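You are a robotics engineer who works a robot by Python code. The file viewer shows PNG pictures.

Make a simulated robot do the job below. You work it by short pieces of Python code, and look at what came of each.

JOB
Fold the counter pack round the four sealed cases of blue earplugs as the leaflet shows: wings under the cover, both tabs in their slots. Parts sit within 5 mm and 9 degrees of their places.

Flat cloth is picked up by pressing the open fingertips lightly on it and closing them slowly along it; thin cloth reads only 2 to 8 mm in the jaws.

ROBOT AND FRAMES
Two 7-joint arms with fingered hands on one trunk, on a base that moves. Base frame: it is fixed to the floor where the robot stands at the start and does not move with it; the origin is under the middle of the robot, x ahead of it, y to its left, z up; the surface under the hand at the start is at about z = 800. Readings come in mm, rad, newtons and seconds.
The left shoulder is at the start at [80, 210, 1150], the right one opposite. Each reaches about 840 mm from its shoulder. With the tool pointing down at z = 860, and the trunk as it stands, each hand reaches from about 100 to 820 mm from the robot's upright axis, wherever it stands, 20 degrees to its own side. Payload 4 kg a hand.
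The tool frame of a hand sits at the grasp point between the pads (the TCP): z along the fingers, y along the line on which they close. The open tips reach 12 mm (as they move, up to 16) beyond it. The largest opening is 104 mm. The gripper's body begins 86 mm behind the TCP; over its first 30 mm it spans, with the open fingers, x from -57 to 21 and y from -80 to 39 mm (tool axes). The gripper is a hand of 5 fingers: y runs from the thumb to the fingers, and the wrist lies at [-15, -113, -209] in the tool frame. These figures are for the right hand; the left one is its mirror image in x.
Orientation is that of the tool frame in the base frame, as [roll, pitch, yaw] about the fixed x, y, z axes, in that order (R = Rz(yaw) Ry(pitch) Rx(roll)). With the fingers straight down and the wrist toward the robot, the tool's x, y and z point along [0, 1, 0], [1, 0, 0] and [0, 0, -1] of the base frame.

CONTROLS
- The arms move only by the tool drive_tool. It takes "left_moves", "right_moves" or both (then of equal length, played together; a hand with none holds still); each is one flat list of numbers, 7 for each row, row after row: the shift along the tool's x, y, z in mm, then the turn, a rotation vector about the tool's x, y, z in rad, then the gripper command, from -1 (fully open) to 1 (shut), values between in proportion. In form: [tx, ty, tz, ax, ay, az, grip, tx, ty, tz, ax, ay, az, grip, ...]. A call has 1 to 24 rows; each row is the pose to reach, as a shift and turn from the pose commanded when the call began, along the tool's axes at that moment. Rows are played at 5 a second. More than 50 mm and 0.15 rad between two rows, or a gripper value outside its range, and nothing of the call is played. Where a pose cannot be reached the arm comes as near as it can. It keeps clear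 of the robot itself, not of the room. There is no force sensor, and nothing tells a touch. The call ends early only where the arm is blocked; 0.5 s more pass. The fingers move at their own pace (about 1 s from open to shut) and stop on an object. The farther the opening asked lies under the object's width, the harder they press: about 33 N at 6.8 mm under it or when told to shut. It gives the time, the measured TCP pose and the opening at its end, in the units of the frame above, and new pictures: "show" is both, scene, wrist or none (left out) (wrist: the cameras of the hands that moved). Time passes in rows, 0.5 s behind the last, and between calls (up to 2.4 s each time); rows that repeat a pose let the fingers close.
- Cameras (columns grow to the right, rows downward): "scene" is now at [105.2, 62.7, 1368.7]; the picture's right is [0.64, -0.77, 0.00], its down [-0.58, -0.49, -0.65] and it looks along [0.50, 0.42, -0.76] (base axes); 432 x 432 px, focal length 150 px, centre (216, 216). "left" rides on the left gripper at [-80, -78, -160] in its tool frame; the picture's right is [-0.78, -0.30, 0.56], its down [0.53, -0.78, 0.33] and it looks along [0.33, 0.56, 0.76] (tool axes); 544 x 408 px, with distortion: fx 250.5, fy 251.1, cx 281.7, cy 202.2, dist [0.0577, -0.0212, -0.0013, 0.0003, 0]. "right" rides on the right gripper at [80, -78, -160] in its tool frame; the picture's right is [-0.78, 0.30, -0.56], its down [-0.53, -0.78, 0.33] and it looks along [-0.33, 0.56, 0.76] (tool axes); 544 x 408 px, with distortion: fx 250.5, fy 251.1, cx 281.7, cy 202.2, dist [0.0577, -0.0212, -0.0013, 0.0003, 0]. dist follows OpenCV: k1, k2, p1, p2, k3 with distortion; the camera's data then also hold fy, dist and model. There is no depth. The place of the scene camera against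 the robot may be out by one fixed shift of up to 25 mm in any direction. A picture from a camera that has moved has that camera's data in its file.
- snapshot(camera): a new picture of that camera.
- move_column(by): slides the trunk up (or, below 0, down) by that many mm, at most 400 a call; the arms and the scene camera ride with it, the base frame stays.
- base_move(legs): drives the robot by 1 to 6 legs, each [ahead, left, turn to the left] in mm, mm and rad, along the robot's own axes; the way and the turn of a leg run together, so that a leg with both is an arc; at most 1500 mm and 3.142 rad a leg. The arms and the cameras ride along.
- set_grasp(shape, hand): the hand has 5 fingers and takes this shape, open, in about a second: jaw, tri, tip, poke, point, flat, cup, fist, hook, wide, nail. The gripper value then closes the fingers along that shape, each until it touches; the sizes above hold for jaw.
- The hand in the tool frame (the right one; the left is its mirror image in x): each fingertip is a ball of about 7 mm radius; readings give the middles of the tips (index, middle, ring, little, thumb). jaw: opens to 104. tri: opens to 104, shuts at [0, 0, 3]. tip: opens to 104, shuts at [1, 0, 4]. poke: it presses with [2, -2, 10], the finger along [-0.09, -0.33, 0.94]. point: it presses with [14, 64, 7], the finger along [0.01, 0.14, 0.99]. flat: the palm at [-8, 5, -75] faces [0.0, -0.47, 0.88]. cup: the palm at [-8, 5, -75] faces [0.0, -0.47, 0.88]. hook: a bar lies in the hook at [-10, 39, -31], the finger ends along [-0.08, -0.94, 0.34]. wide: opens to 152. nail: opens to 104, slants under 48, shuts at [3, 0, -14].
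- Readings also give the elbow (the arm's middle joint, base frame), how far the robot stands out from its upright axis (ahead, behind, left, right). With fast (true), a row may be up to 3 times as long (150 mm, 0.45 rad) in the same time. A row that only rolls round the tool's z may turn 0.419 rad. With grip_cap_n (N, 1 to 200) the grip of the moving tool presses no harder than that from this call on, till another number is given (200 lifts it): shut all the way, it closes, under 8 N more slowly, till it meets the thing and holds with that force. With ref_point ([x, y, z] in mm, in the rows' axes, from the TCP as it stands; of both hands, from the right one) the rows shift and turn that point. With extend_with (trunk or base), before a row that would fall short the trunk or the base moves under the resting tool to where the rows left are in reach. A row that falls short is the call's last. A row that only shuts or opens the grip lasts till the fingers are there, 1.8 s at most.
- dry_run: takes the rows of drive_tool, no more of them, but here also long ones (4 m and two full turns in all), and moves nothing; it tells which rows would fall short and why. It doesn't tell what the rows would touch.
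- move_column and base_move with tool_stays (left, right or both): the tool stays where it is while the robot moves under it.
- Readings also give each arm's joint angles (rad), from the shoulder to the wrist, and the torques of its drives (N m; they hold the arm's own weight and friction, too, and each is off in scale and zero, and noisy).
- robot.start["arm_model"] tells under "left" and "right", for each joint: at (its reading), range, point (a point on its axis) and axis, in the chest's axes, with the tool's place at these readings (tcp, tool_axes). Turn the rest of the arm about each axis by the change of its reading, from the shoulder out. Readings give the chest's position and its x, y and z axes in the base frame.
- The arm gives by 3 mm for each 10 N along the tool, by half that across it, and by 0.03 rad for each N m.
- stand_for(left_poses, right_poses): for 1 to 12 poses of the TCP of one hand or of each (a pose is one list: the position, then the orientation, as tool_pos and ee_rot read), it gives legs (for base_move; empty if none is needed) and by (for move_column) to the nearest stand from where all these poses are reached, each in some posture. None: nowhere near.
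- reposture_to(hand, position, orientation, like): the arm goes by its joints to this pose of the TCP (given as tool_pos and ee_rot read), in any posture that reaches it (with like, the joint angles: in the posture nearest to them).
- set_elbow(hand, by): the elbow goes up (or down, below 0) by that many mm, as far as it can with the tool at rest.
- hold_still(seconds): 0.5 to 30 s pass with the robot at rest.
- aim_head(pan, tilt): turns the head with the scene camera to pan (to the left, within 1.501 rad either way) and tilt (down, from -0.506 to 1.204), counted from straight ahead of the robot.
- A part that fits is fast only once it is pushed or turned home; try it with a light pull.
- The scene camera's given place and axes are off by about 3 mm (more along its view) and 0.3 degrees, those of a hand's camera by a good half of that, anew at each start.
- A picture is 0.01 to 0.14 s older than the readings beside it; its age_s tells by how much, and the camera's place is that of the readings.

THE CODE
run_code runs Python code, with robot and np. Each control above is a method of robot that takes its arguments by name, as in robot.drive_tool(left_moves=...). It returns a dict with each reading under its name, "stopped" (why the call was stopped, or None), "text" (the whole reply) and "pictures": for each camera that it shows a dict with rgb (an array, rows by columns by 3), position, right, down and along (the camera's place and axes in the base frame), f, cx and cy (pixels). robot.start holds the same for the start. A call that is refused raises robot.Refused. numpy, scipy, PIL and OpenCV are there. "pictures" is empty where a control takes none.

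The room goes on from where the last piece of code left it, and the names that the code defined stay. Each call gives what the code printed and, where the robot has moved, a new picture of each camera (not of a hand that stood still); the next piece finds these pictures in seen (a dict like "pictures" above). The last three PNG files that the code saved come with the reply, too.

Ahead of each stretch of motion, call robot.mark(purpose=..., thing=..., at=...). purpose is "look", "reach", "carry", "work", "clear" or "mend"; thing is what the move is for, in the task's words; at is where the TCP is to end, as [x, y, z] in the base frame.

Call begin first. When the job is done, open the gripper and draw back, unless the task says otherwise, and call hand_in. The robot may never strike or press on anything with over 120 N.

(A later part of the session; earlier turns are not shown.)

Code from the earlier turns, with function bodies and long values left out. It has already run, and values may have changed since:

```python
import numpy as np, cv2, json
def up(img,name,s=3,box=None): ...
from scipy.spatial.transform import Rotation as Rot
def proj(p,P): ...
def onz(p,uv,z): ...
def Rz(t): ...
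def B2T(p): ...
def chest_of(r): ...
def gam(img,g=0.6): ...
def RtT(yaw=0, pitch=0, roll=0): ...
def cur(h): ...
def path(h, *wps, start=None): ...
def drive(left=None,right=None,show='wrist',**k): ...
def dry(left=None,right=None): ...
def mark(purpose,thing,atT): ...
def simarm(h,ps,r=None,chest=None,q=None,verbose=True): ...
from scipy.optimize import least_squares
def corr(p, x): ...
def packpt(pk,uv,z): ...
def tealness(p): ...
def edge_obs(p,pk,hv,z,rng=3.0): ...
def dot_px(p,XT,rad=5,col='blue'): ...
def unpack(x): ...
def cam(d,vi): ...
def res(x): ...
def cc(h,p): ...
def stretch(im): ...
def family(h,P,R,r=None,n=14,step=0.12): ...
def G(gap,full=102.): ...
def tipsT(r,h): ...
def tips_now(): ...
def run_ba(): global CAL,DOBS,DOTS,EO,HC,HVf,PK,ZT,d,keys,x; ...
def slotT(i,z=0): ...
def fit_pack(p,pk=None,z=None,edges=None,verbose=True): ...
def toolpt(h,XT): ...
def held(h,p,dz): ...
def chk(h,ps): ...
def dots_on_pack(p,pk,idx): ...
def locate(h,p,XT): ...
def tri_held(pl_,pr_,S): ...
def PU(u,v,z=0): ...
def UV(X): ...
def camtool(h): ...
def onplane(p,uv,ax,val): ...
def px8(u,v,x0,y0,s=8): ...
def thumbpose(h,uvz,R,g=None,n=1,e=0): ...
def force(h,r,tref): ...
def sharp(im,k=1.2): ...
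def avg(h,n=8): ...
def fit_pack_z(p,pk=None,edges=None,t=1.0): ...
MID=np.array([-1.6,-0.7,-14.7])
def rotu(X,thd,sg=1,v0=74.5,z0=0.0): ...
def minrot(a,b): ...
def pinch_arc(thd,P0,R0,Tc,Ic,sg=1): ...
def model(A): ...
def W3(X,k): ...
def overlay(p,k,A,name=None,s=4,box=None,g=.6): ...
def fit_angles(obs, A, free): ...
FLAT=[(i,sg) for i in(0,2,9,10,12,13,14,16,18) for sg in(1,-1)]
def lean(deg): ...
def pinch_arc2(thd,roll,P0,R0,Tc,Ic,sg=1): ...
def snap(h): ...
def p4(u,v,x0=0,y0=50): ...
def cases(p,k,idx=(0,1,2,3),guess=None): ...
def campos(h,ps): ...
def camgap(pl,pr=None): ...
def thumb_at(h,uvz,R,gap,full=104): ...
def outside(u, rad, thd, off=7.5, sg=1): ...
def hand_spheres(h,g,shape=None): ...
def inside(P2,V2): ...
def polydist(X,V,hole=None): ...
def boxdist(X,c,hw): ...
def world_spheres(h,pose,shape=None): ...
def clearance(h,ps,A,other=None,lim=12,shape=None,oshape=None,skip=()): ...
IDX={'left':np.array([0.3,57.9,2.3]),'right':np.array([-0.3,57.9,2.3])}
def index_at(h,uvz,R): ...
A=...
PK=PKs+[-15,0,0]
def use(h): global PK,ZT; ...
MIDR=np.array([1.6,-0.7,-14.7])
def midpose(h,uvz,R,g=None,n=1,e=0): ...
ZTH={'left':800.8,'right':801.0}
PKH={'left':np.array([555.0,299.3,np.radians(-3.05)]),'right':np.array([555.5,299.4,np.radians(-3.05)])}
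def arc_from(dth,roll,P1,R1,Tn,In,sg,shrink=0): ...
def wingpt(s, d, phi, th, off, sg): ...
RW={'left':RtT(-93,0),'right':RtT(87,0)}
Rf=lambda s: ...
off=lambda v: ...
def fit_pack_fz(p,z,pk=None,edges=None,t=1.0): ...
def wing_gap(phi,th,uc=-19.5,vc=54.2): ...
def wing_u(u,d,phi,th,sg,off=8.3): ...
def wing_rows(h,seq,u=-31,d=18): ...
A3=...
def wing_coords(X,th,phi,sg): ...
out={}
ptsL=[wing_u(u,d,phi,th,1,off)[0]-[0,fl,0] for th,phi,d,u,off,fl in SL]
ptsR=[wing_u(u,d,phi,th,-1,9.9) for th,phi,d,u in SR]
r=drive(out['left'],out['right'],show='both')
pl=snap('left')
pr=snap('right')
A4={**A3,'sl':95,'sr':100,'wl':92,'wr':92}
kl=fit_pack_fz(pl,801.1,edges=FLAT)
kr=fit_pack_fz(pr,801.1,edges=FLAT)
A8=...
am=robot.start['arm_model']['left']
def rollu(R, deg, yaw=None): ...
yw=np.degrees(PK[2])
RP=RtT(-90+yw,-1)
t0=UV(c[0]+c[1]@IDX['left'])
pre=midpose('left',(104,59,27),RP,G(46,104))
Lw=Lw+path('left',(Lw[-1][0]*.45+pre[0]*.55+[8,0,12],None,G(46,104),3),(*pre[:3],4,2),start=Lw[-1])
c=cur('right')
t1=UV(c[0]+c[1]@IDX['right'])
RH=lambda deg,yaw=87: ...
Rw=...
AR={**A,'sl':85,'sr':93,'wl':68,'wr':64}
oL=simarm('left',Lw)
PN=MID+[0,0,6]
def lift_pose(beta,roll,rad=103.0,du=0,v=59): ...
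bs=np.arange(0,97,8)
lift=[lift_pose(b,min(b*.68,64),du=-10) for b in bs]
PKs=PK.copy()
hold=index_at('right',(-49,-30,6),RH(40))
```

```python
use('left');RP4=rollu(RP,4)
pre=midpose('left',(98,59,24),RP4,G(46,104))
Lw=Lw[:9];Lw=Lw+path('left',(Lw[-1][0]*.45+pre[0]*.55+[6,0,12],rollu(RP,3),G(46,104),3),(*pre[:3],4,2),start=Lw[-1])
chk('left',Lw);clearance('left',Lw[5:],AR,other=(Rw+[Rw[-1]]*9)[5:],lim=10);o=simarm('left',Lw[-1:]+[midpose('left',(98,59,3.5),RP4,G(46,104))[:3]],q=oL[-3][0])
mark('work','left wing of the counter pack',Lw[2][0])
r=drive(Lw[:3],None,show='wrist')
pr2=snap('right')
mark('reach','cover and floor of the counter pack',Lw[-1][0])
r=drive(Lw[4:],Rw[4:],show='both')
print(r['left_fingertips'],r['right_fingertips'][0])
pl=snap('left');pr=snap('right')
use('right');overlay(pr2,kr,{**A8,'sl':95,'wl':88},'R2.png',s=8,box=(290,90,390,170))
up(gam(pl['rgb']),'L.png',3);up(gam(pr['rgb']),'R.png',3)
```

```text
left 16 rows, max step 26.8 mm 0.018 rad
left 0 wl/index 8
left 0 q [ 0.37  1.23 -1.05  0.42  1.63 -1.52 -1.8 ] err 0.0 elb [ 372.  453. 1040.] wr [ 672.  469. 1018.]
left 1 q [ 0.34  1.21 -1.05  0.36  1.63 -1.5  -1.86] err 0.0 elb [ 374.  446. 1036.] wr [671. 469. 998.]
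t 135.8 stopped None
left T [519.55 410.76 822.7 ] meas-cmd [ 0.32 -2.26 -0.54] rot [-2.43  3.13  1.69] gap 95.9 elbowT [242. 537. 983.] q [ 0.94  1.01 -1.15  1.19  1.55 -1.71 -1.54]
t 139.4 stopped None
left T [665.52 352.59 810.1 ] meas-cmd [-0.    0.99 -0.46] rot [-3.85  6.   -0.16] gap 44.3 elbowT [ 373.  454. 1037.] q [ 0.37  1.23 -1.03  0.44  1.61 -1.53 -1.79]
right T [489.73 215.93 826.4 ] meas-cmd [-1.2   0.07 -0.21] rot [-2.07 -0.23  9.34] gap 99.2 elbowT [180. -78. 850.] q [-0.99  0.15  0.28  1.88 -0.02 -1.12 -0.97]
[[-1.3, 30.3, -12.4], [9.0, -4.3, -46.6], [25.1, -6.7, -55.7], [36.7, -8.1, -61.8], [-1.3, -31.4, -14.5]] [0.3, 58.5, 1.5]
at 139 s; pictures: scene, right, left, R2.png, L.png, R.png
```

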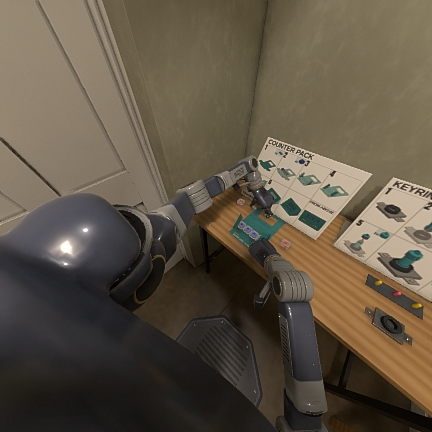

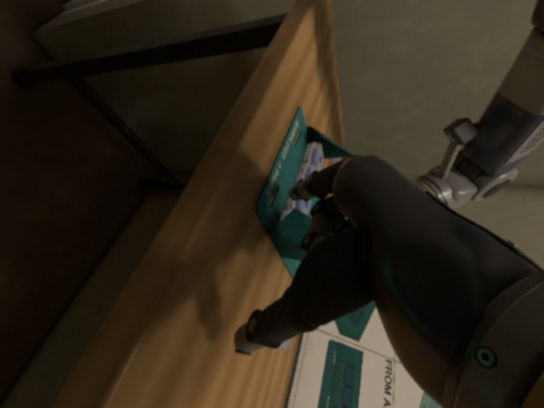

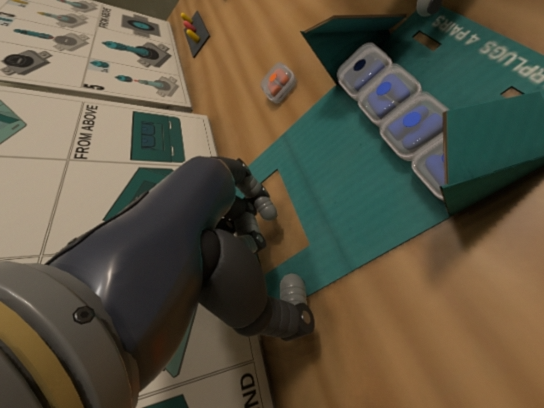

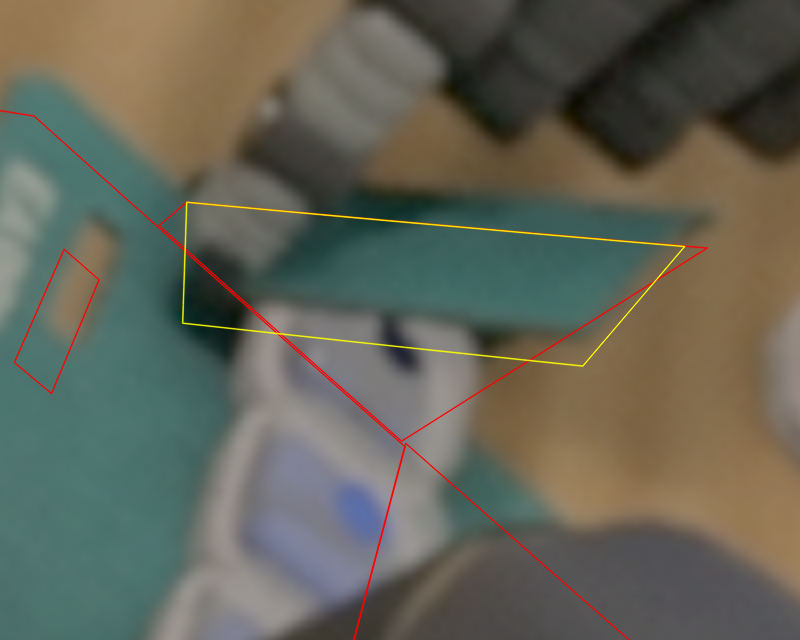

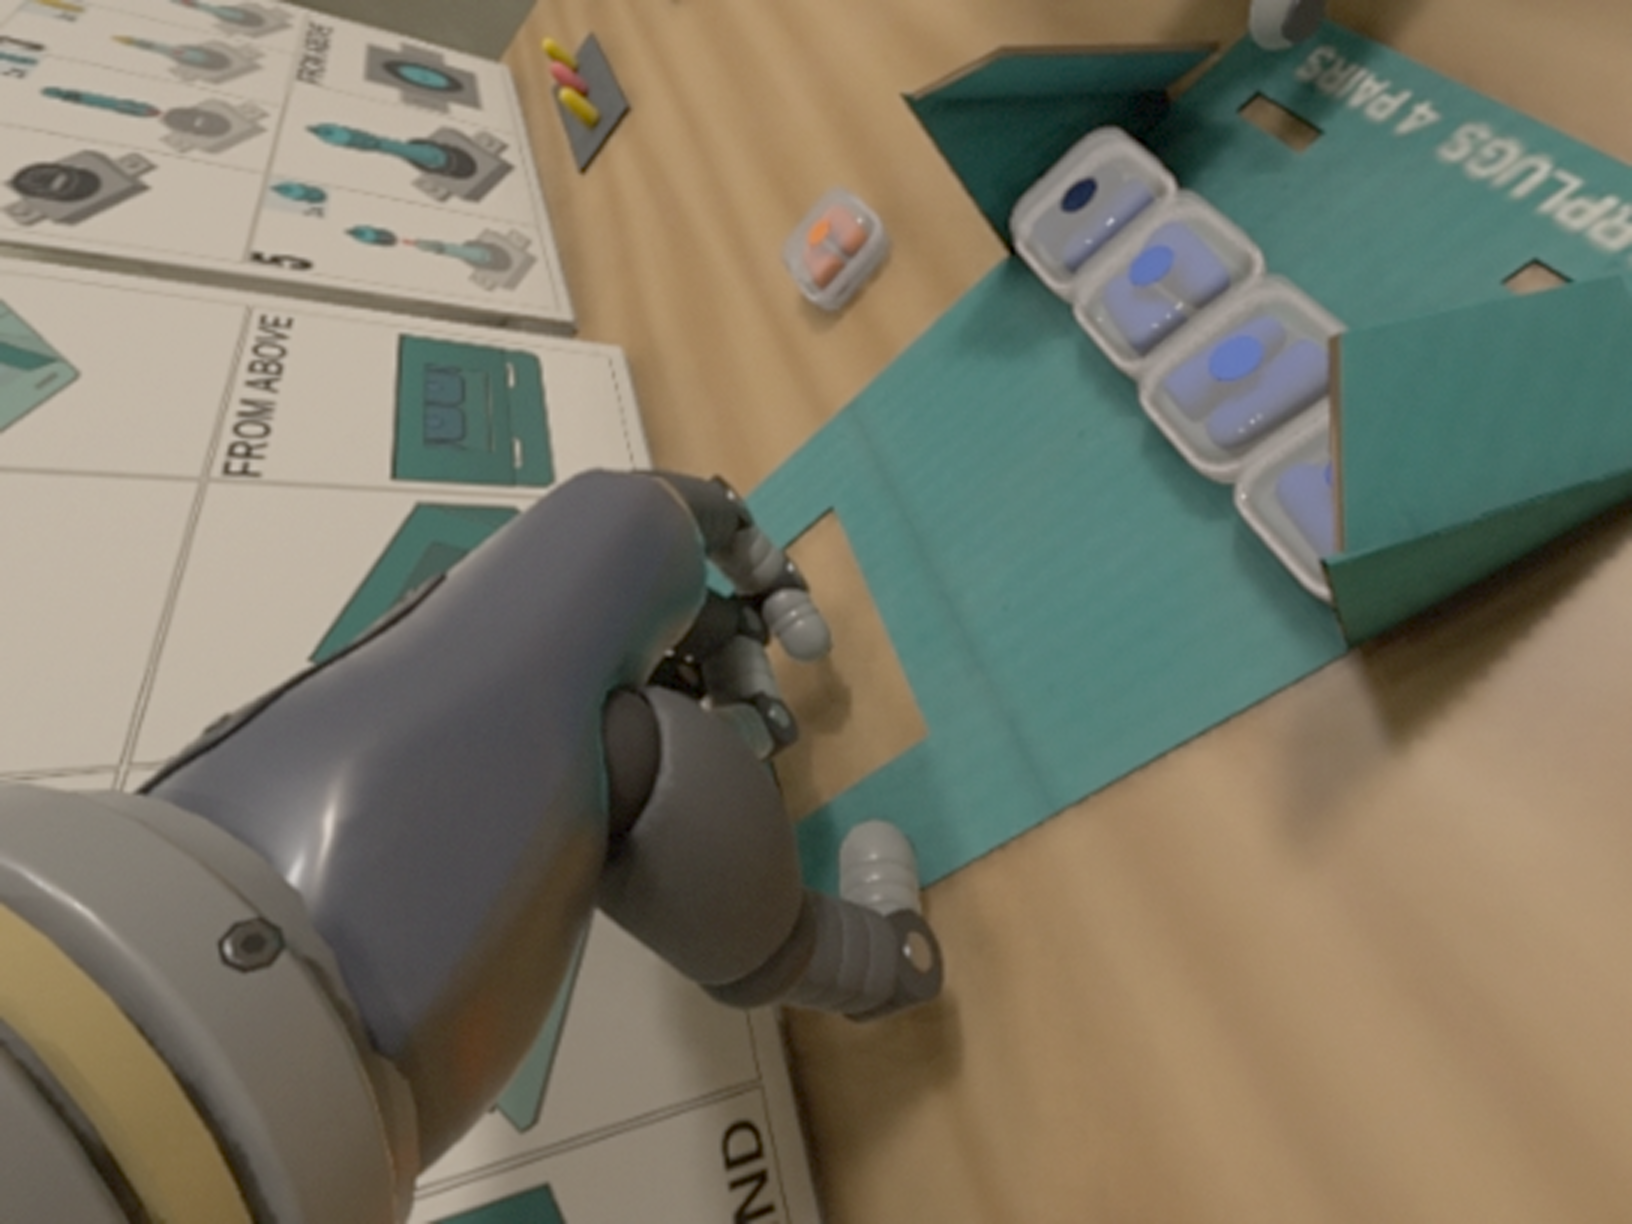

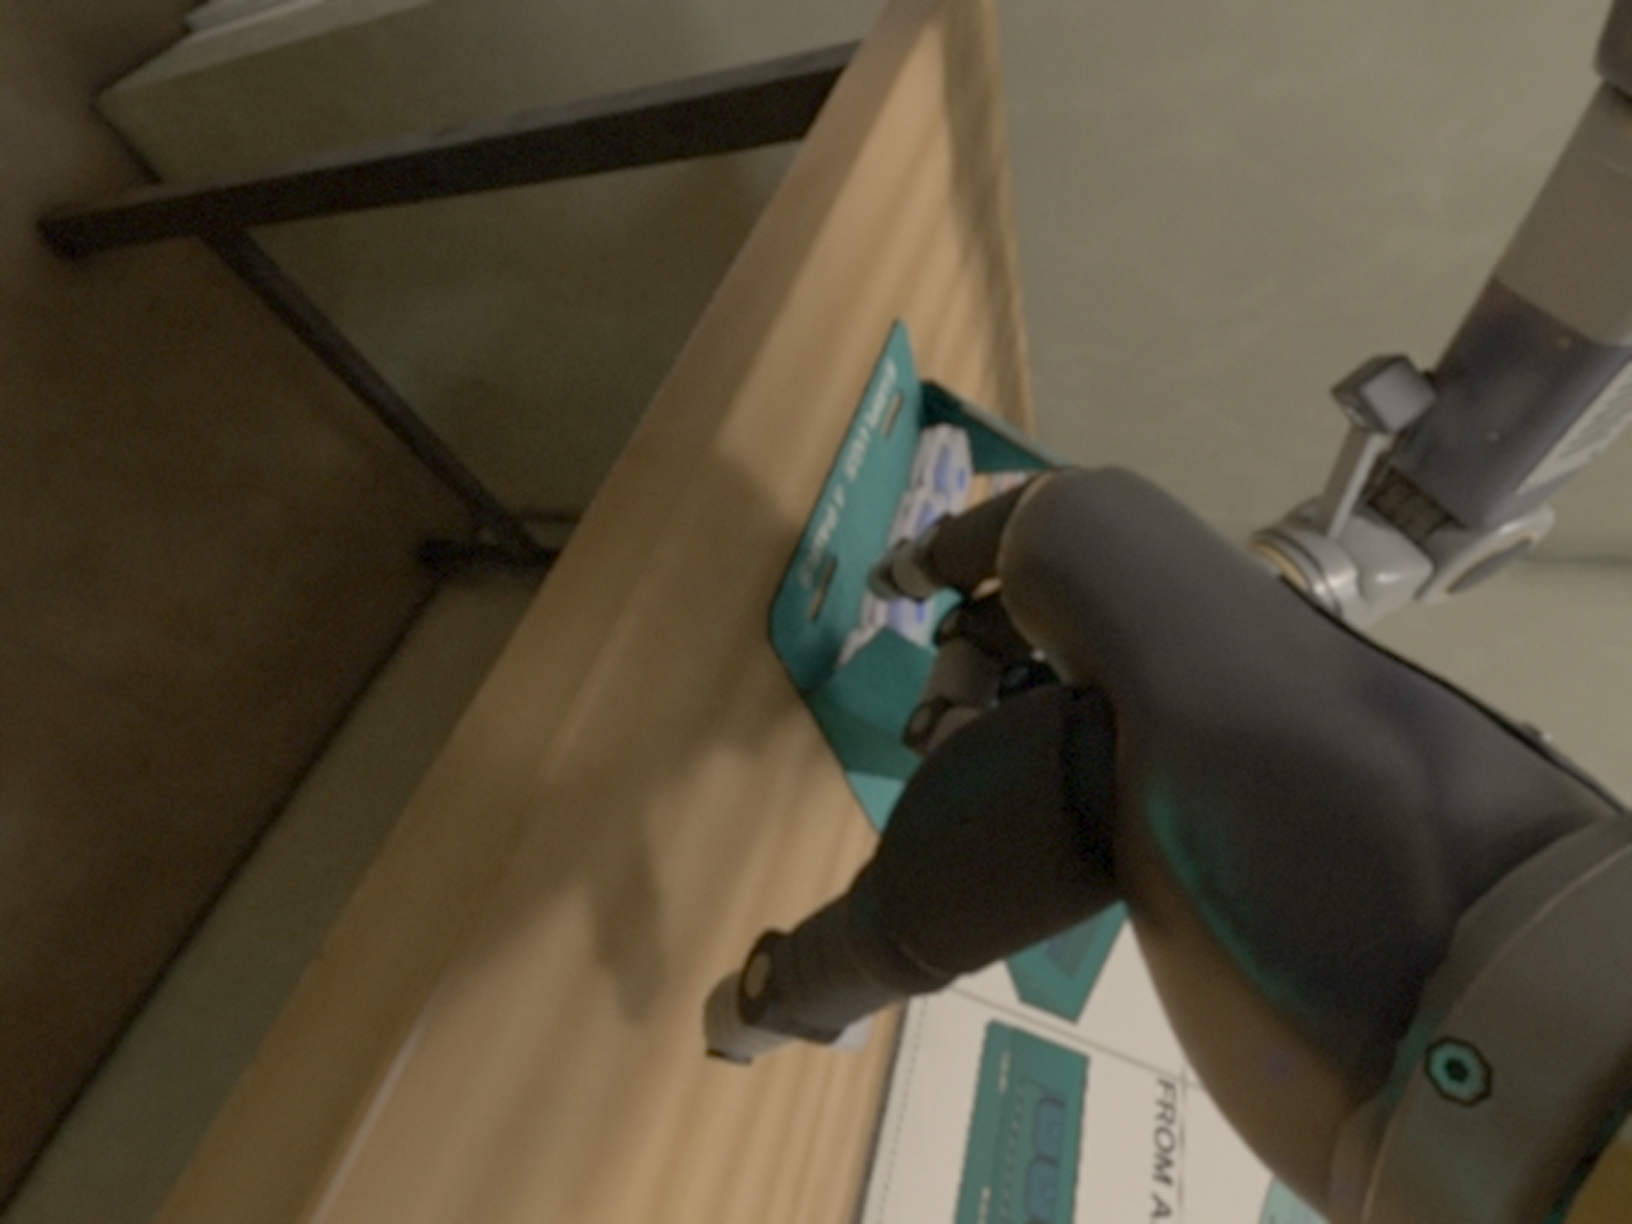

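```python
use('left')
obsP=[((0,74.8),(1347,650)),((84.6,43.2),(927,738)),((84.6,-43.2),(833,508)),((-66.4,-29),(1322,130)),((-66.4,-55),(1258,93)),((0,-74.8),(1010,256))]
f=lambda k:np.concatenate([proj(pl,packpt(k,[x],801.1+1))[0]-px8(*u,0,0,3) for x,u in obsP]);s=least_squares(f,PK);print(s.x[:2],np.degrees(s.x[2]),s.fun.round(1))
kl=fit_pack_z(pl,pk=s.x,edges=FLAT);kl2=fit_pack_fz(pl,801.0,pk=s.x,edges=FLAT);cases(pl,kl,(1,2,3))
A9=fit_angles([(pl,kl,'sr',2,px8(903,96,0,0,3)),(pl,kl,'wr',1,px8(1215,52,0,0,3)),(pl,kl,'wr',2,px8(1003,54,0,0,3)),(pl,kl,'sl',2,px8(1324,563,0,0,3)),(pl,kl,'wl',2,px8(1330,338,0,0,3))],AR,['sl','wl','sr','wr'])
overlay(pl,kl,A9,'L.png',s=4,box=(230,0,544,330))
use('right');kr=fit_pack_fz(pr,801.1,pk=kl[:3]+[1,1,0],edges=FLAT);overlay(pr,kr,A9,'R.png',s=7,box=(240,90,380,290))
# leaflet foot from the left picture
for u in ((622,346),(648,460),(775,1010),(820,1220),(600,345)): print(B2T(onz(pl,np.array(px8(*u,0,0,3)),801)).round(1))
```

```text
[565.43 313.21] -1.4588622687791095 [-0.4  0.2  1.4 -0.7 -0.  -0.6  1.2  1.1 -0.5 -0.5 -1.5  0.5]
pack [565.33 313.17] yaw -1.71 z 801.57 n 96 rms 0.16
pack [565.15 313.01] yaw -1.8 z 801.0 n 96 rms 0.3
cases {1: array([-18.9,  18. ]), 2: array([-20.6, -17.4]), 3: array([-20.7, -52.7])}
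{'sl': np.float64(83.0), 'wl': np.float64(61.1), 'sr': np.float64(91.2), 'wr': np.float64(58.1)} res [-0.2  0.7  0.2 -1.1 -0.8  1.  -1.   0.7  0.1  0.2]
pack [566.01 313.  ] yaw -1.25 z 801.1 n 41 rms 0.14
[716.   83.8 801. ]
[718.9 169.7 801. ]
[724.2 391.5 801. ]
[725.8 434.4 801. ]
[729.7  64.9 801. ]
at 139 s; pictures: L.png, R.png
```

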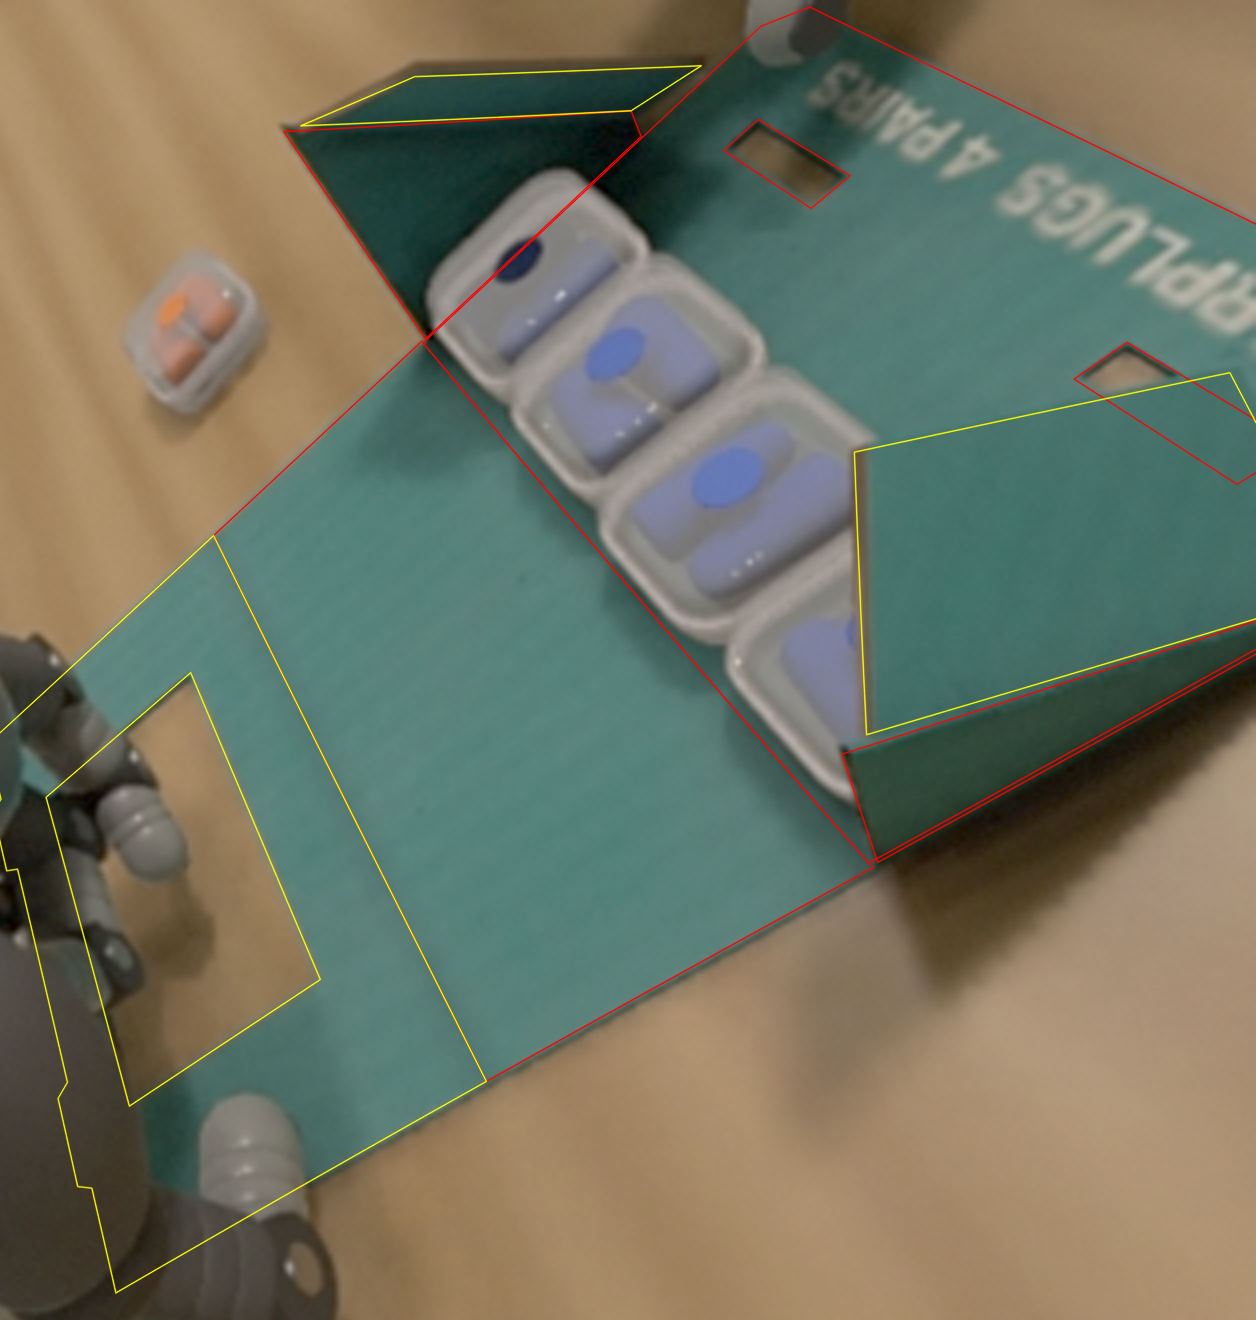

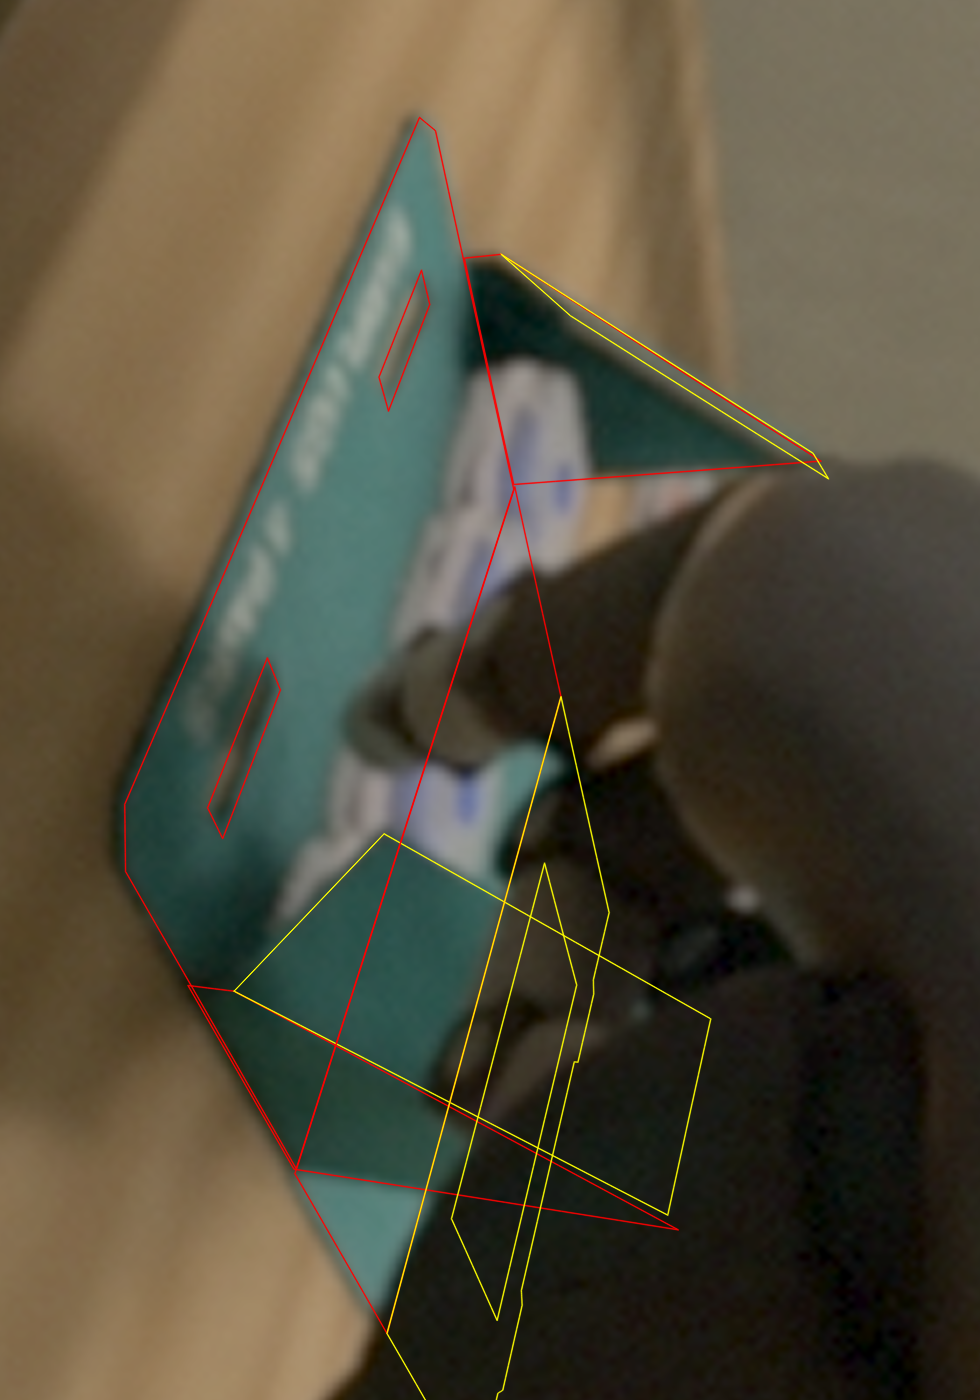

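```python
PKH['left'][:]=[565.3,313.2,np.radians(-1.7)];ZTH['left']=801.2;PKH['right'][:]=[566,313.0,np.radians(-1.5)]
use('left');RP=RtT(-90-1.7,-1);RP4=rollu(RP,4);g=G(46,104)
print(UV(tipsT(r,'left')))
Lw=[midpose('left',p,RP4,g)[:3] for p in ((98,50,21),(98,56.5,16),(98,59,10.5),(98,59,6),(98,59,3.6))]
chk('left',Lw);simarm('left',Lw[-1:])
t0l=np.array(r['left_joint torques'])
mark('reach','cover of the counter pack',Lw[-1][0])
r=drive(Lw,None,show='wrist',grip_cap_n=6)
print(UV(tipsT(r,'left'))[[0,4]],force('left',r,t0l))
pl=snap('left');kl=fit_pack_z(pl,edges=FLAT);overlay(pl,kl,A9,'L.png',s=6,box=(200,150,400,370))
```

```text
[[ 96.37  12.36  21.84]
 [105.11  47.55  55.88]
 [120.64  49.88  65.93]
 [131.85  51.22  72.73]
 [ 97.37  74.09  22.61]]
left 5 rows, max step 8.4 mm 0.017 rad
left 0 q [ 0.34  1.23 -1.02  0.29  1.62 -1.51 -1.89] err 0.0 elb [ 377.  446. 1040.] wr [672. 485. 998.]
t 140.7 stopped None
left T [668.97 367.55 794.3 ] meas-cmd [ 1.37 -0.68  4.04] rot [-2.    4.87  1.85] gap 44.6 elbowT [ 372.  450. 1041.] q [ 0.34  1.23 -1.01  0.31  1.61 -1.51 -1.88]
[[ 99.92  27.28   7.68]
 [100.01  88.59   7.5 ]] [-0.11  3.38  9.17]
pack [566.24 313.91] yaw -1.7 z 800.05 n 89 rms 0.18
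at 141 s; pictures: scene, left, L.png
```

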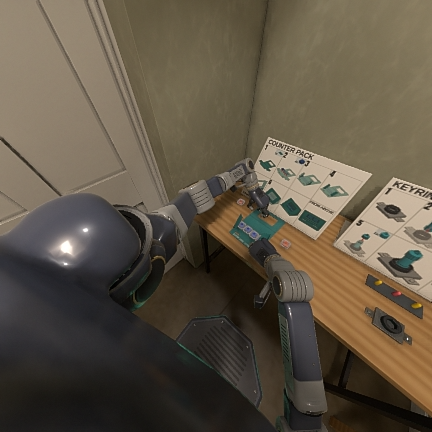

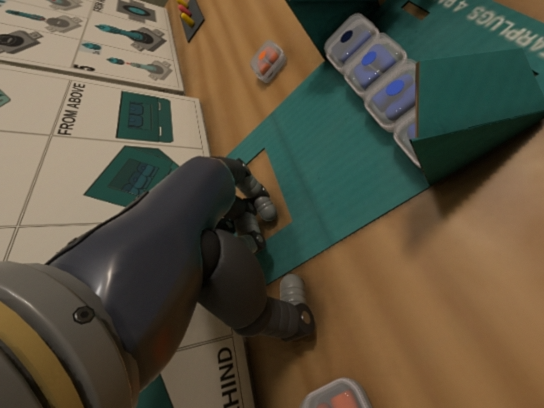

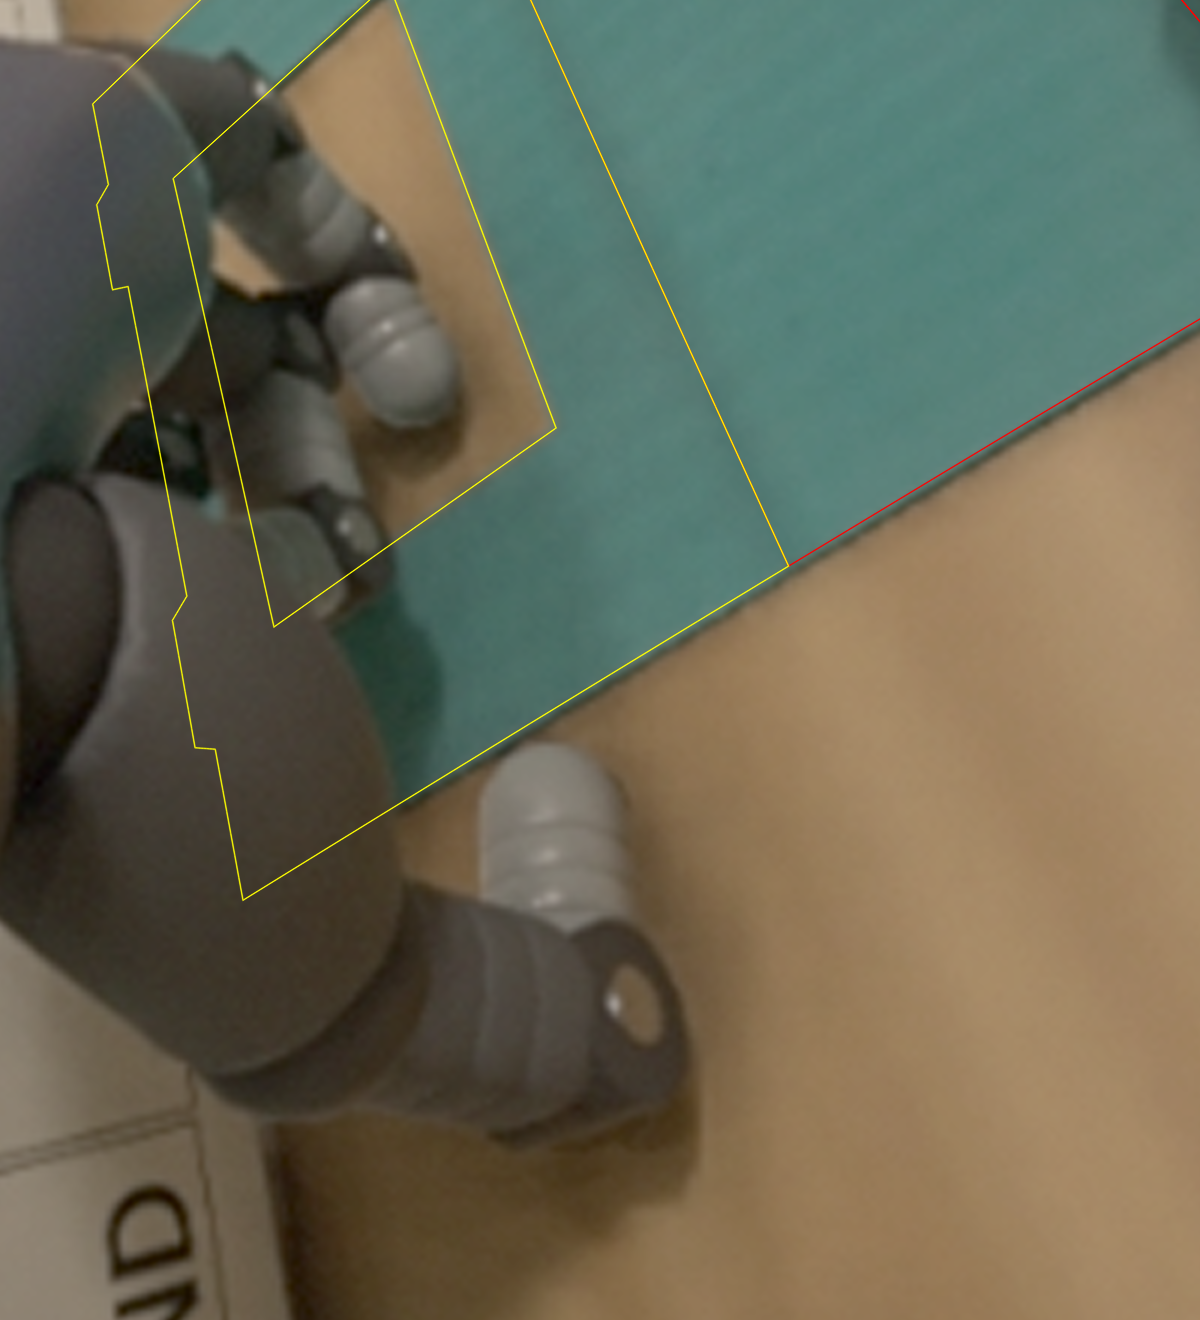

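```python
c=cur('left');p1=(c[0]+[0,0,.6],c[1],g)
mark('reach','cover of the counter pack',p1[0])
r=drive([p1,(p1[0],p1[1],1.0),(p1[0],p1[1],1.0)],None,show='wrist',grip_cap_n=6)
print(r['left_fingertips'],UV(tipsT(r,'left'))[[0,4]],force('left',r,t0l))
pl=snap('left');kl=fit_pack_z(pl,edges=FLAT);overlay(pl,kl,A9,'L.png',s=6,box=(200,150,400,370))
```

```text
t 141.7 stopped None
left T [667.68 367.12 792.2 ] meas-cmd [ 0.08 -1.12  1.34] rot [-3.93  6.93 -0.28] gap 31.6 elbowT [ 376.  447. 1039.] q [ 0.34  1.23 -1.01  0.3   1.61 -1.52 -1.88]
[[-3.3, 19.1, -13.5], [9.0, -4.3, -46.6], [25.1, -6.7, -55.7], [36.7, -8.1, -61.8], [-0.3, -26.1, -15.2]] [[96.56 38.13  4.67]
 [99.51 83.35  5.59]] [0.22 0.13 4.46]
pack [565.19 311.83] yaw -1.8 z 801.25 n 85 rms 0.2
at 142 s; pictures: scene, left, L.png
```

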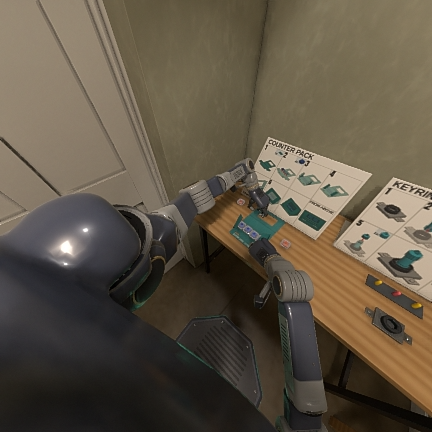

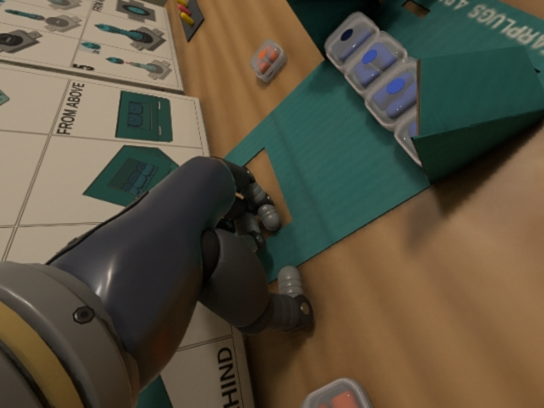

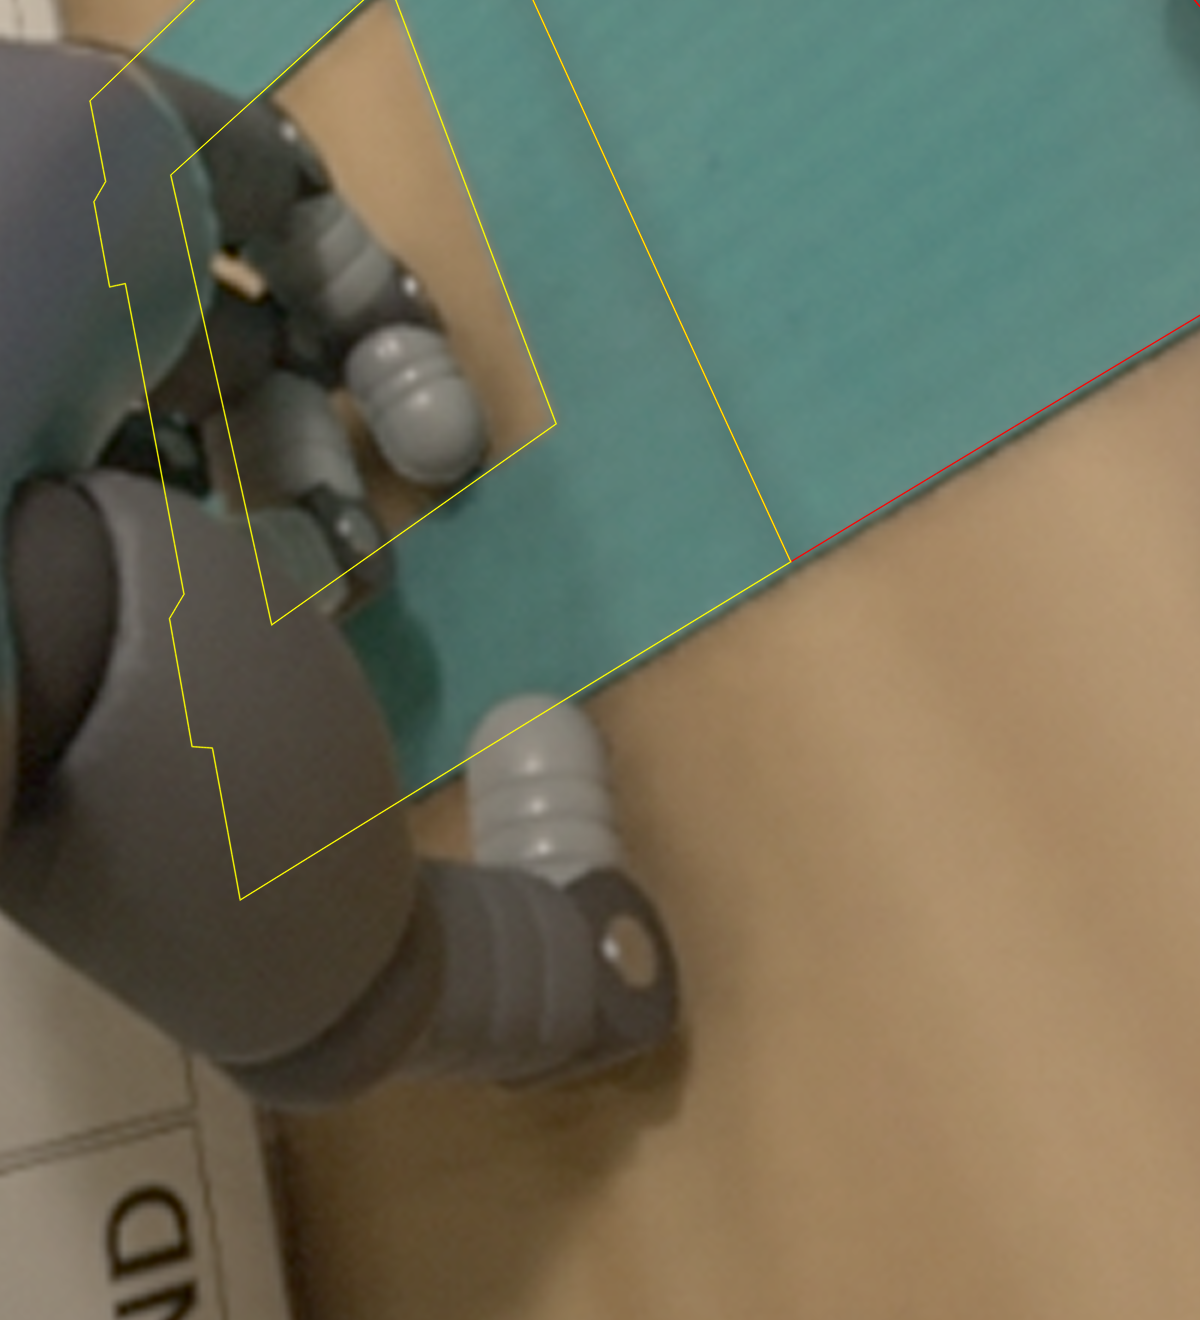

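```python
PKH['left'][:]=[565.2,312.0,np.radians(-1.8)];PKH['right'][:]=[565.9,311.9,np.radians(-1.6)]
use('left');c=cur('left');du=Rz(PK[2])@np.array([-1.,0,0])
Lw=[(c[0]+du*d+[0,0,z],c[1],1.0) for d,z in ((0.3,1.6),(2,2.5),(5,2.9),(8,3.2),(10,3.6))]
use('right');c=cur('right');print(UV(c[0]+c[1]@IDX['right']))
Rw=[index_at('right',p,rollu(RtT(88,0),40)) for p in ((-71,-37,23),(-70,-31,21),(-68,-29,18.5),(-66,-29,16),(-64,-29,14))]
chk('left',Lw);chk('right',Rw)
mark('work','back of the counter pack',Lw[-1][0])
r=drive(Lw,Rw,show='both',grip_cap_n=6)
print(r['left_fingertips'],force('left',r,t0l))
pl=snap('left');pr=snap('right')
FLO=[(i,s) for i in (0,2,16,18) for s in (1,-1)]
use('left');k0=PK+[-10,0.3,0];kl=fit_pack_z(pl,pk=k0,edges=FLAT);overlay(pl,kl,A9,'L.png',s=4,box=(200,0,544,370))
PKH['left'][:]=kl[:3];use('left');print(UV(tipsT(r,'left'))[[0,4]])
use('right');kr=fit_pack_fz(pr,801.1,pk=kl[:3]+[.7,0,0],edges=FLAT);overlay(pr,kr,A9,'R.png',s=7,box=(240,90,380,290));PKH['right'][:]=kr[:3];use('right');print(UV(tipsT(r,'right'))[[0,4]])
```

```text
[-69.2  -40.24  24.  ]
left 5 rows, max step 3.0 mm 0.000 rad
right 5 rows, max step 6.4 mm 0.026 rad
t 143.2 stopped None
left T [658.06 367.2  794.  ] meas-cmd [ 0.46 -1.34 -0.46] rot [-2.93  6.9   0.79] gap 24.3 elbowT [ 364.  459. 1030.] q [ 0.41  1.2  -1.02  0.43  1.59 -1.52 -1.82]
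right T [496.51 224.81 817.2 ] meas-cmd [-0.98 -2.07  0.79] rot [-4.94  0.27  3.81] gap 99.2 elbowT [183. -77. 848.] q [-0.99  0.16  0.28  1.82 -0.02 -1.06 -0.99]
[[-2.2, 17.0, -13.0], [9.4, -4.2, -57.0], [25.2, -5.9, -63.8], [36.0, -6.2, -68.6], [-2.0, -25.8, -13.5]] [1.2  0.33 2.54]
pack [556.39 312.62] yaw -0.42 z 801.71 n 84 rms 0.16
[[97.87 38.67  5.98]
 [99.   81.46  5.61]]
pack [558.44 313.59] yaw 0.09 z 801.1 n 38 rms 0.13
[[ -59.53  -30.24   14.73]
 [ -62.95 -148.29   14.34]]
at 143 s; pictures: scene, right, left, L.png, R.png
```

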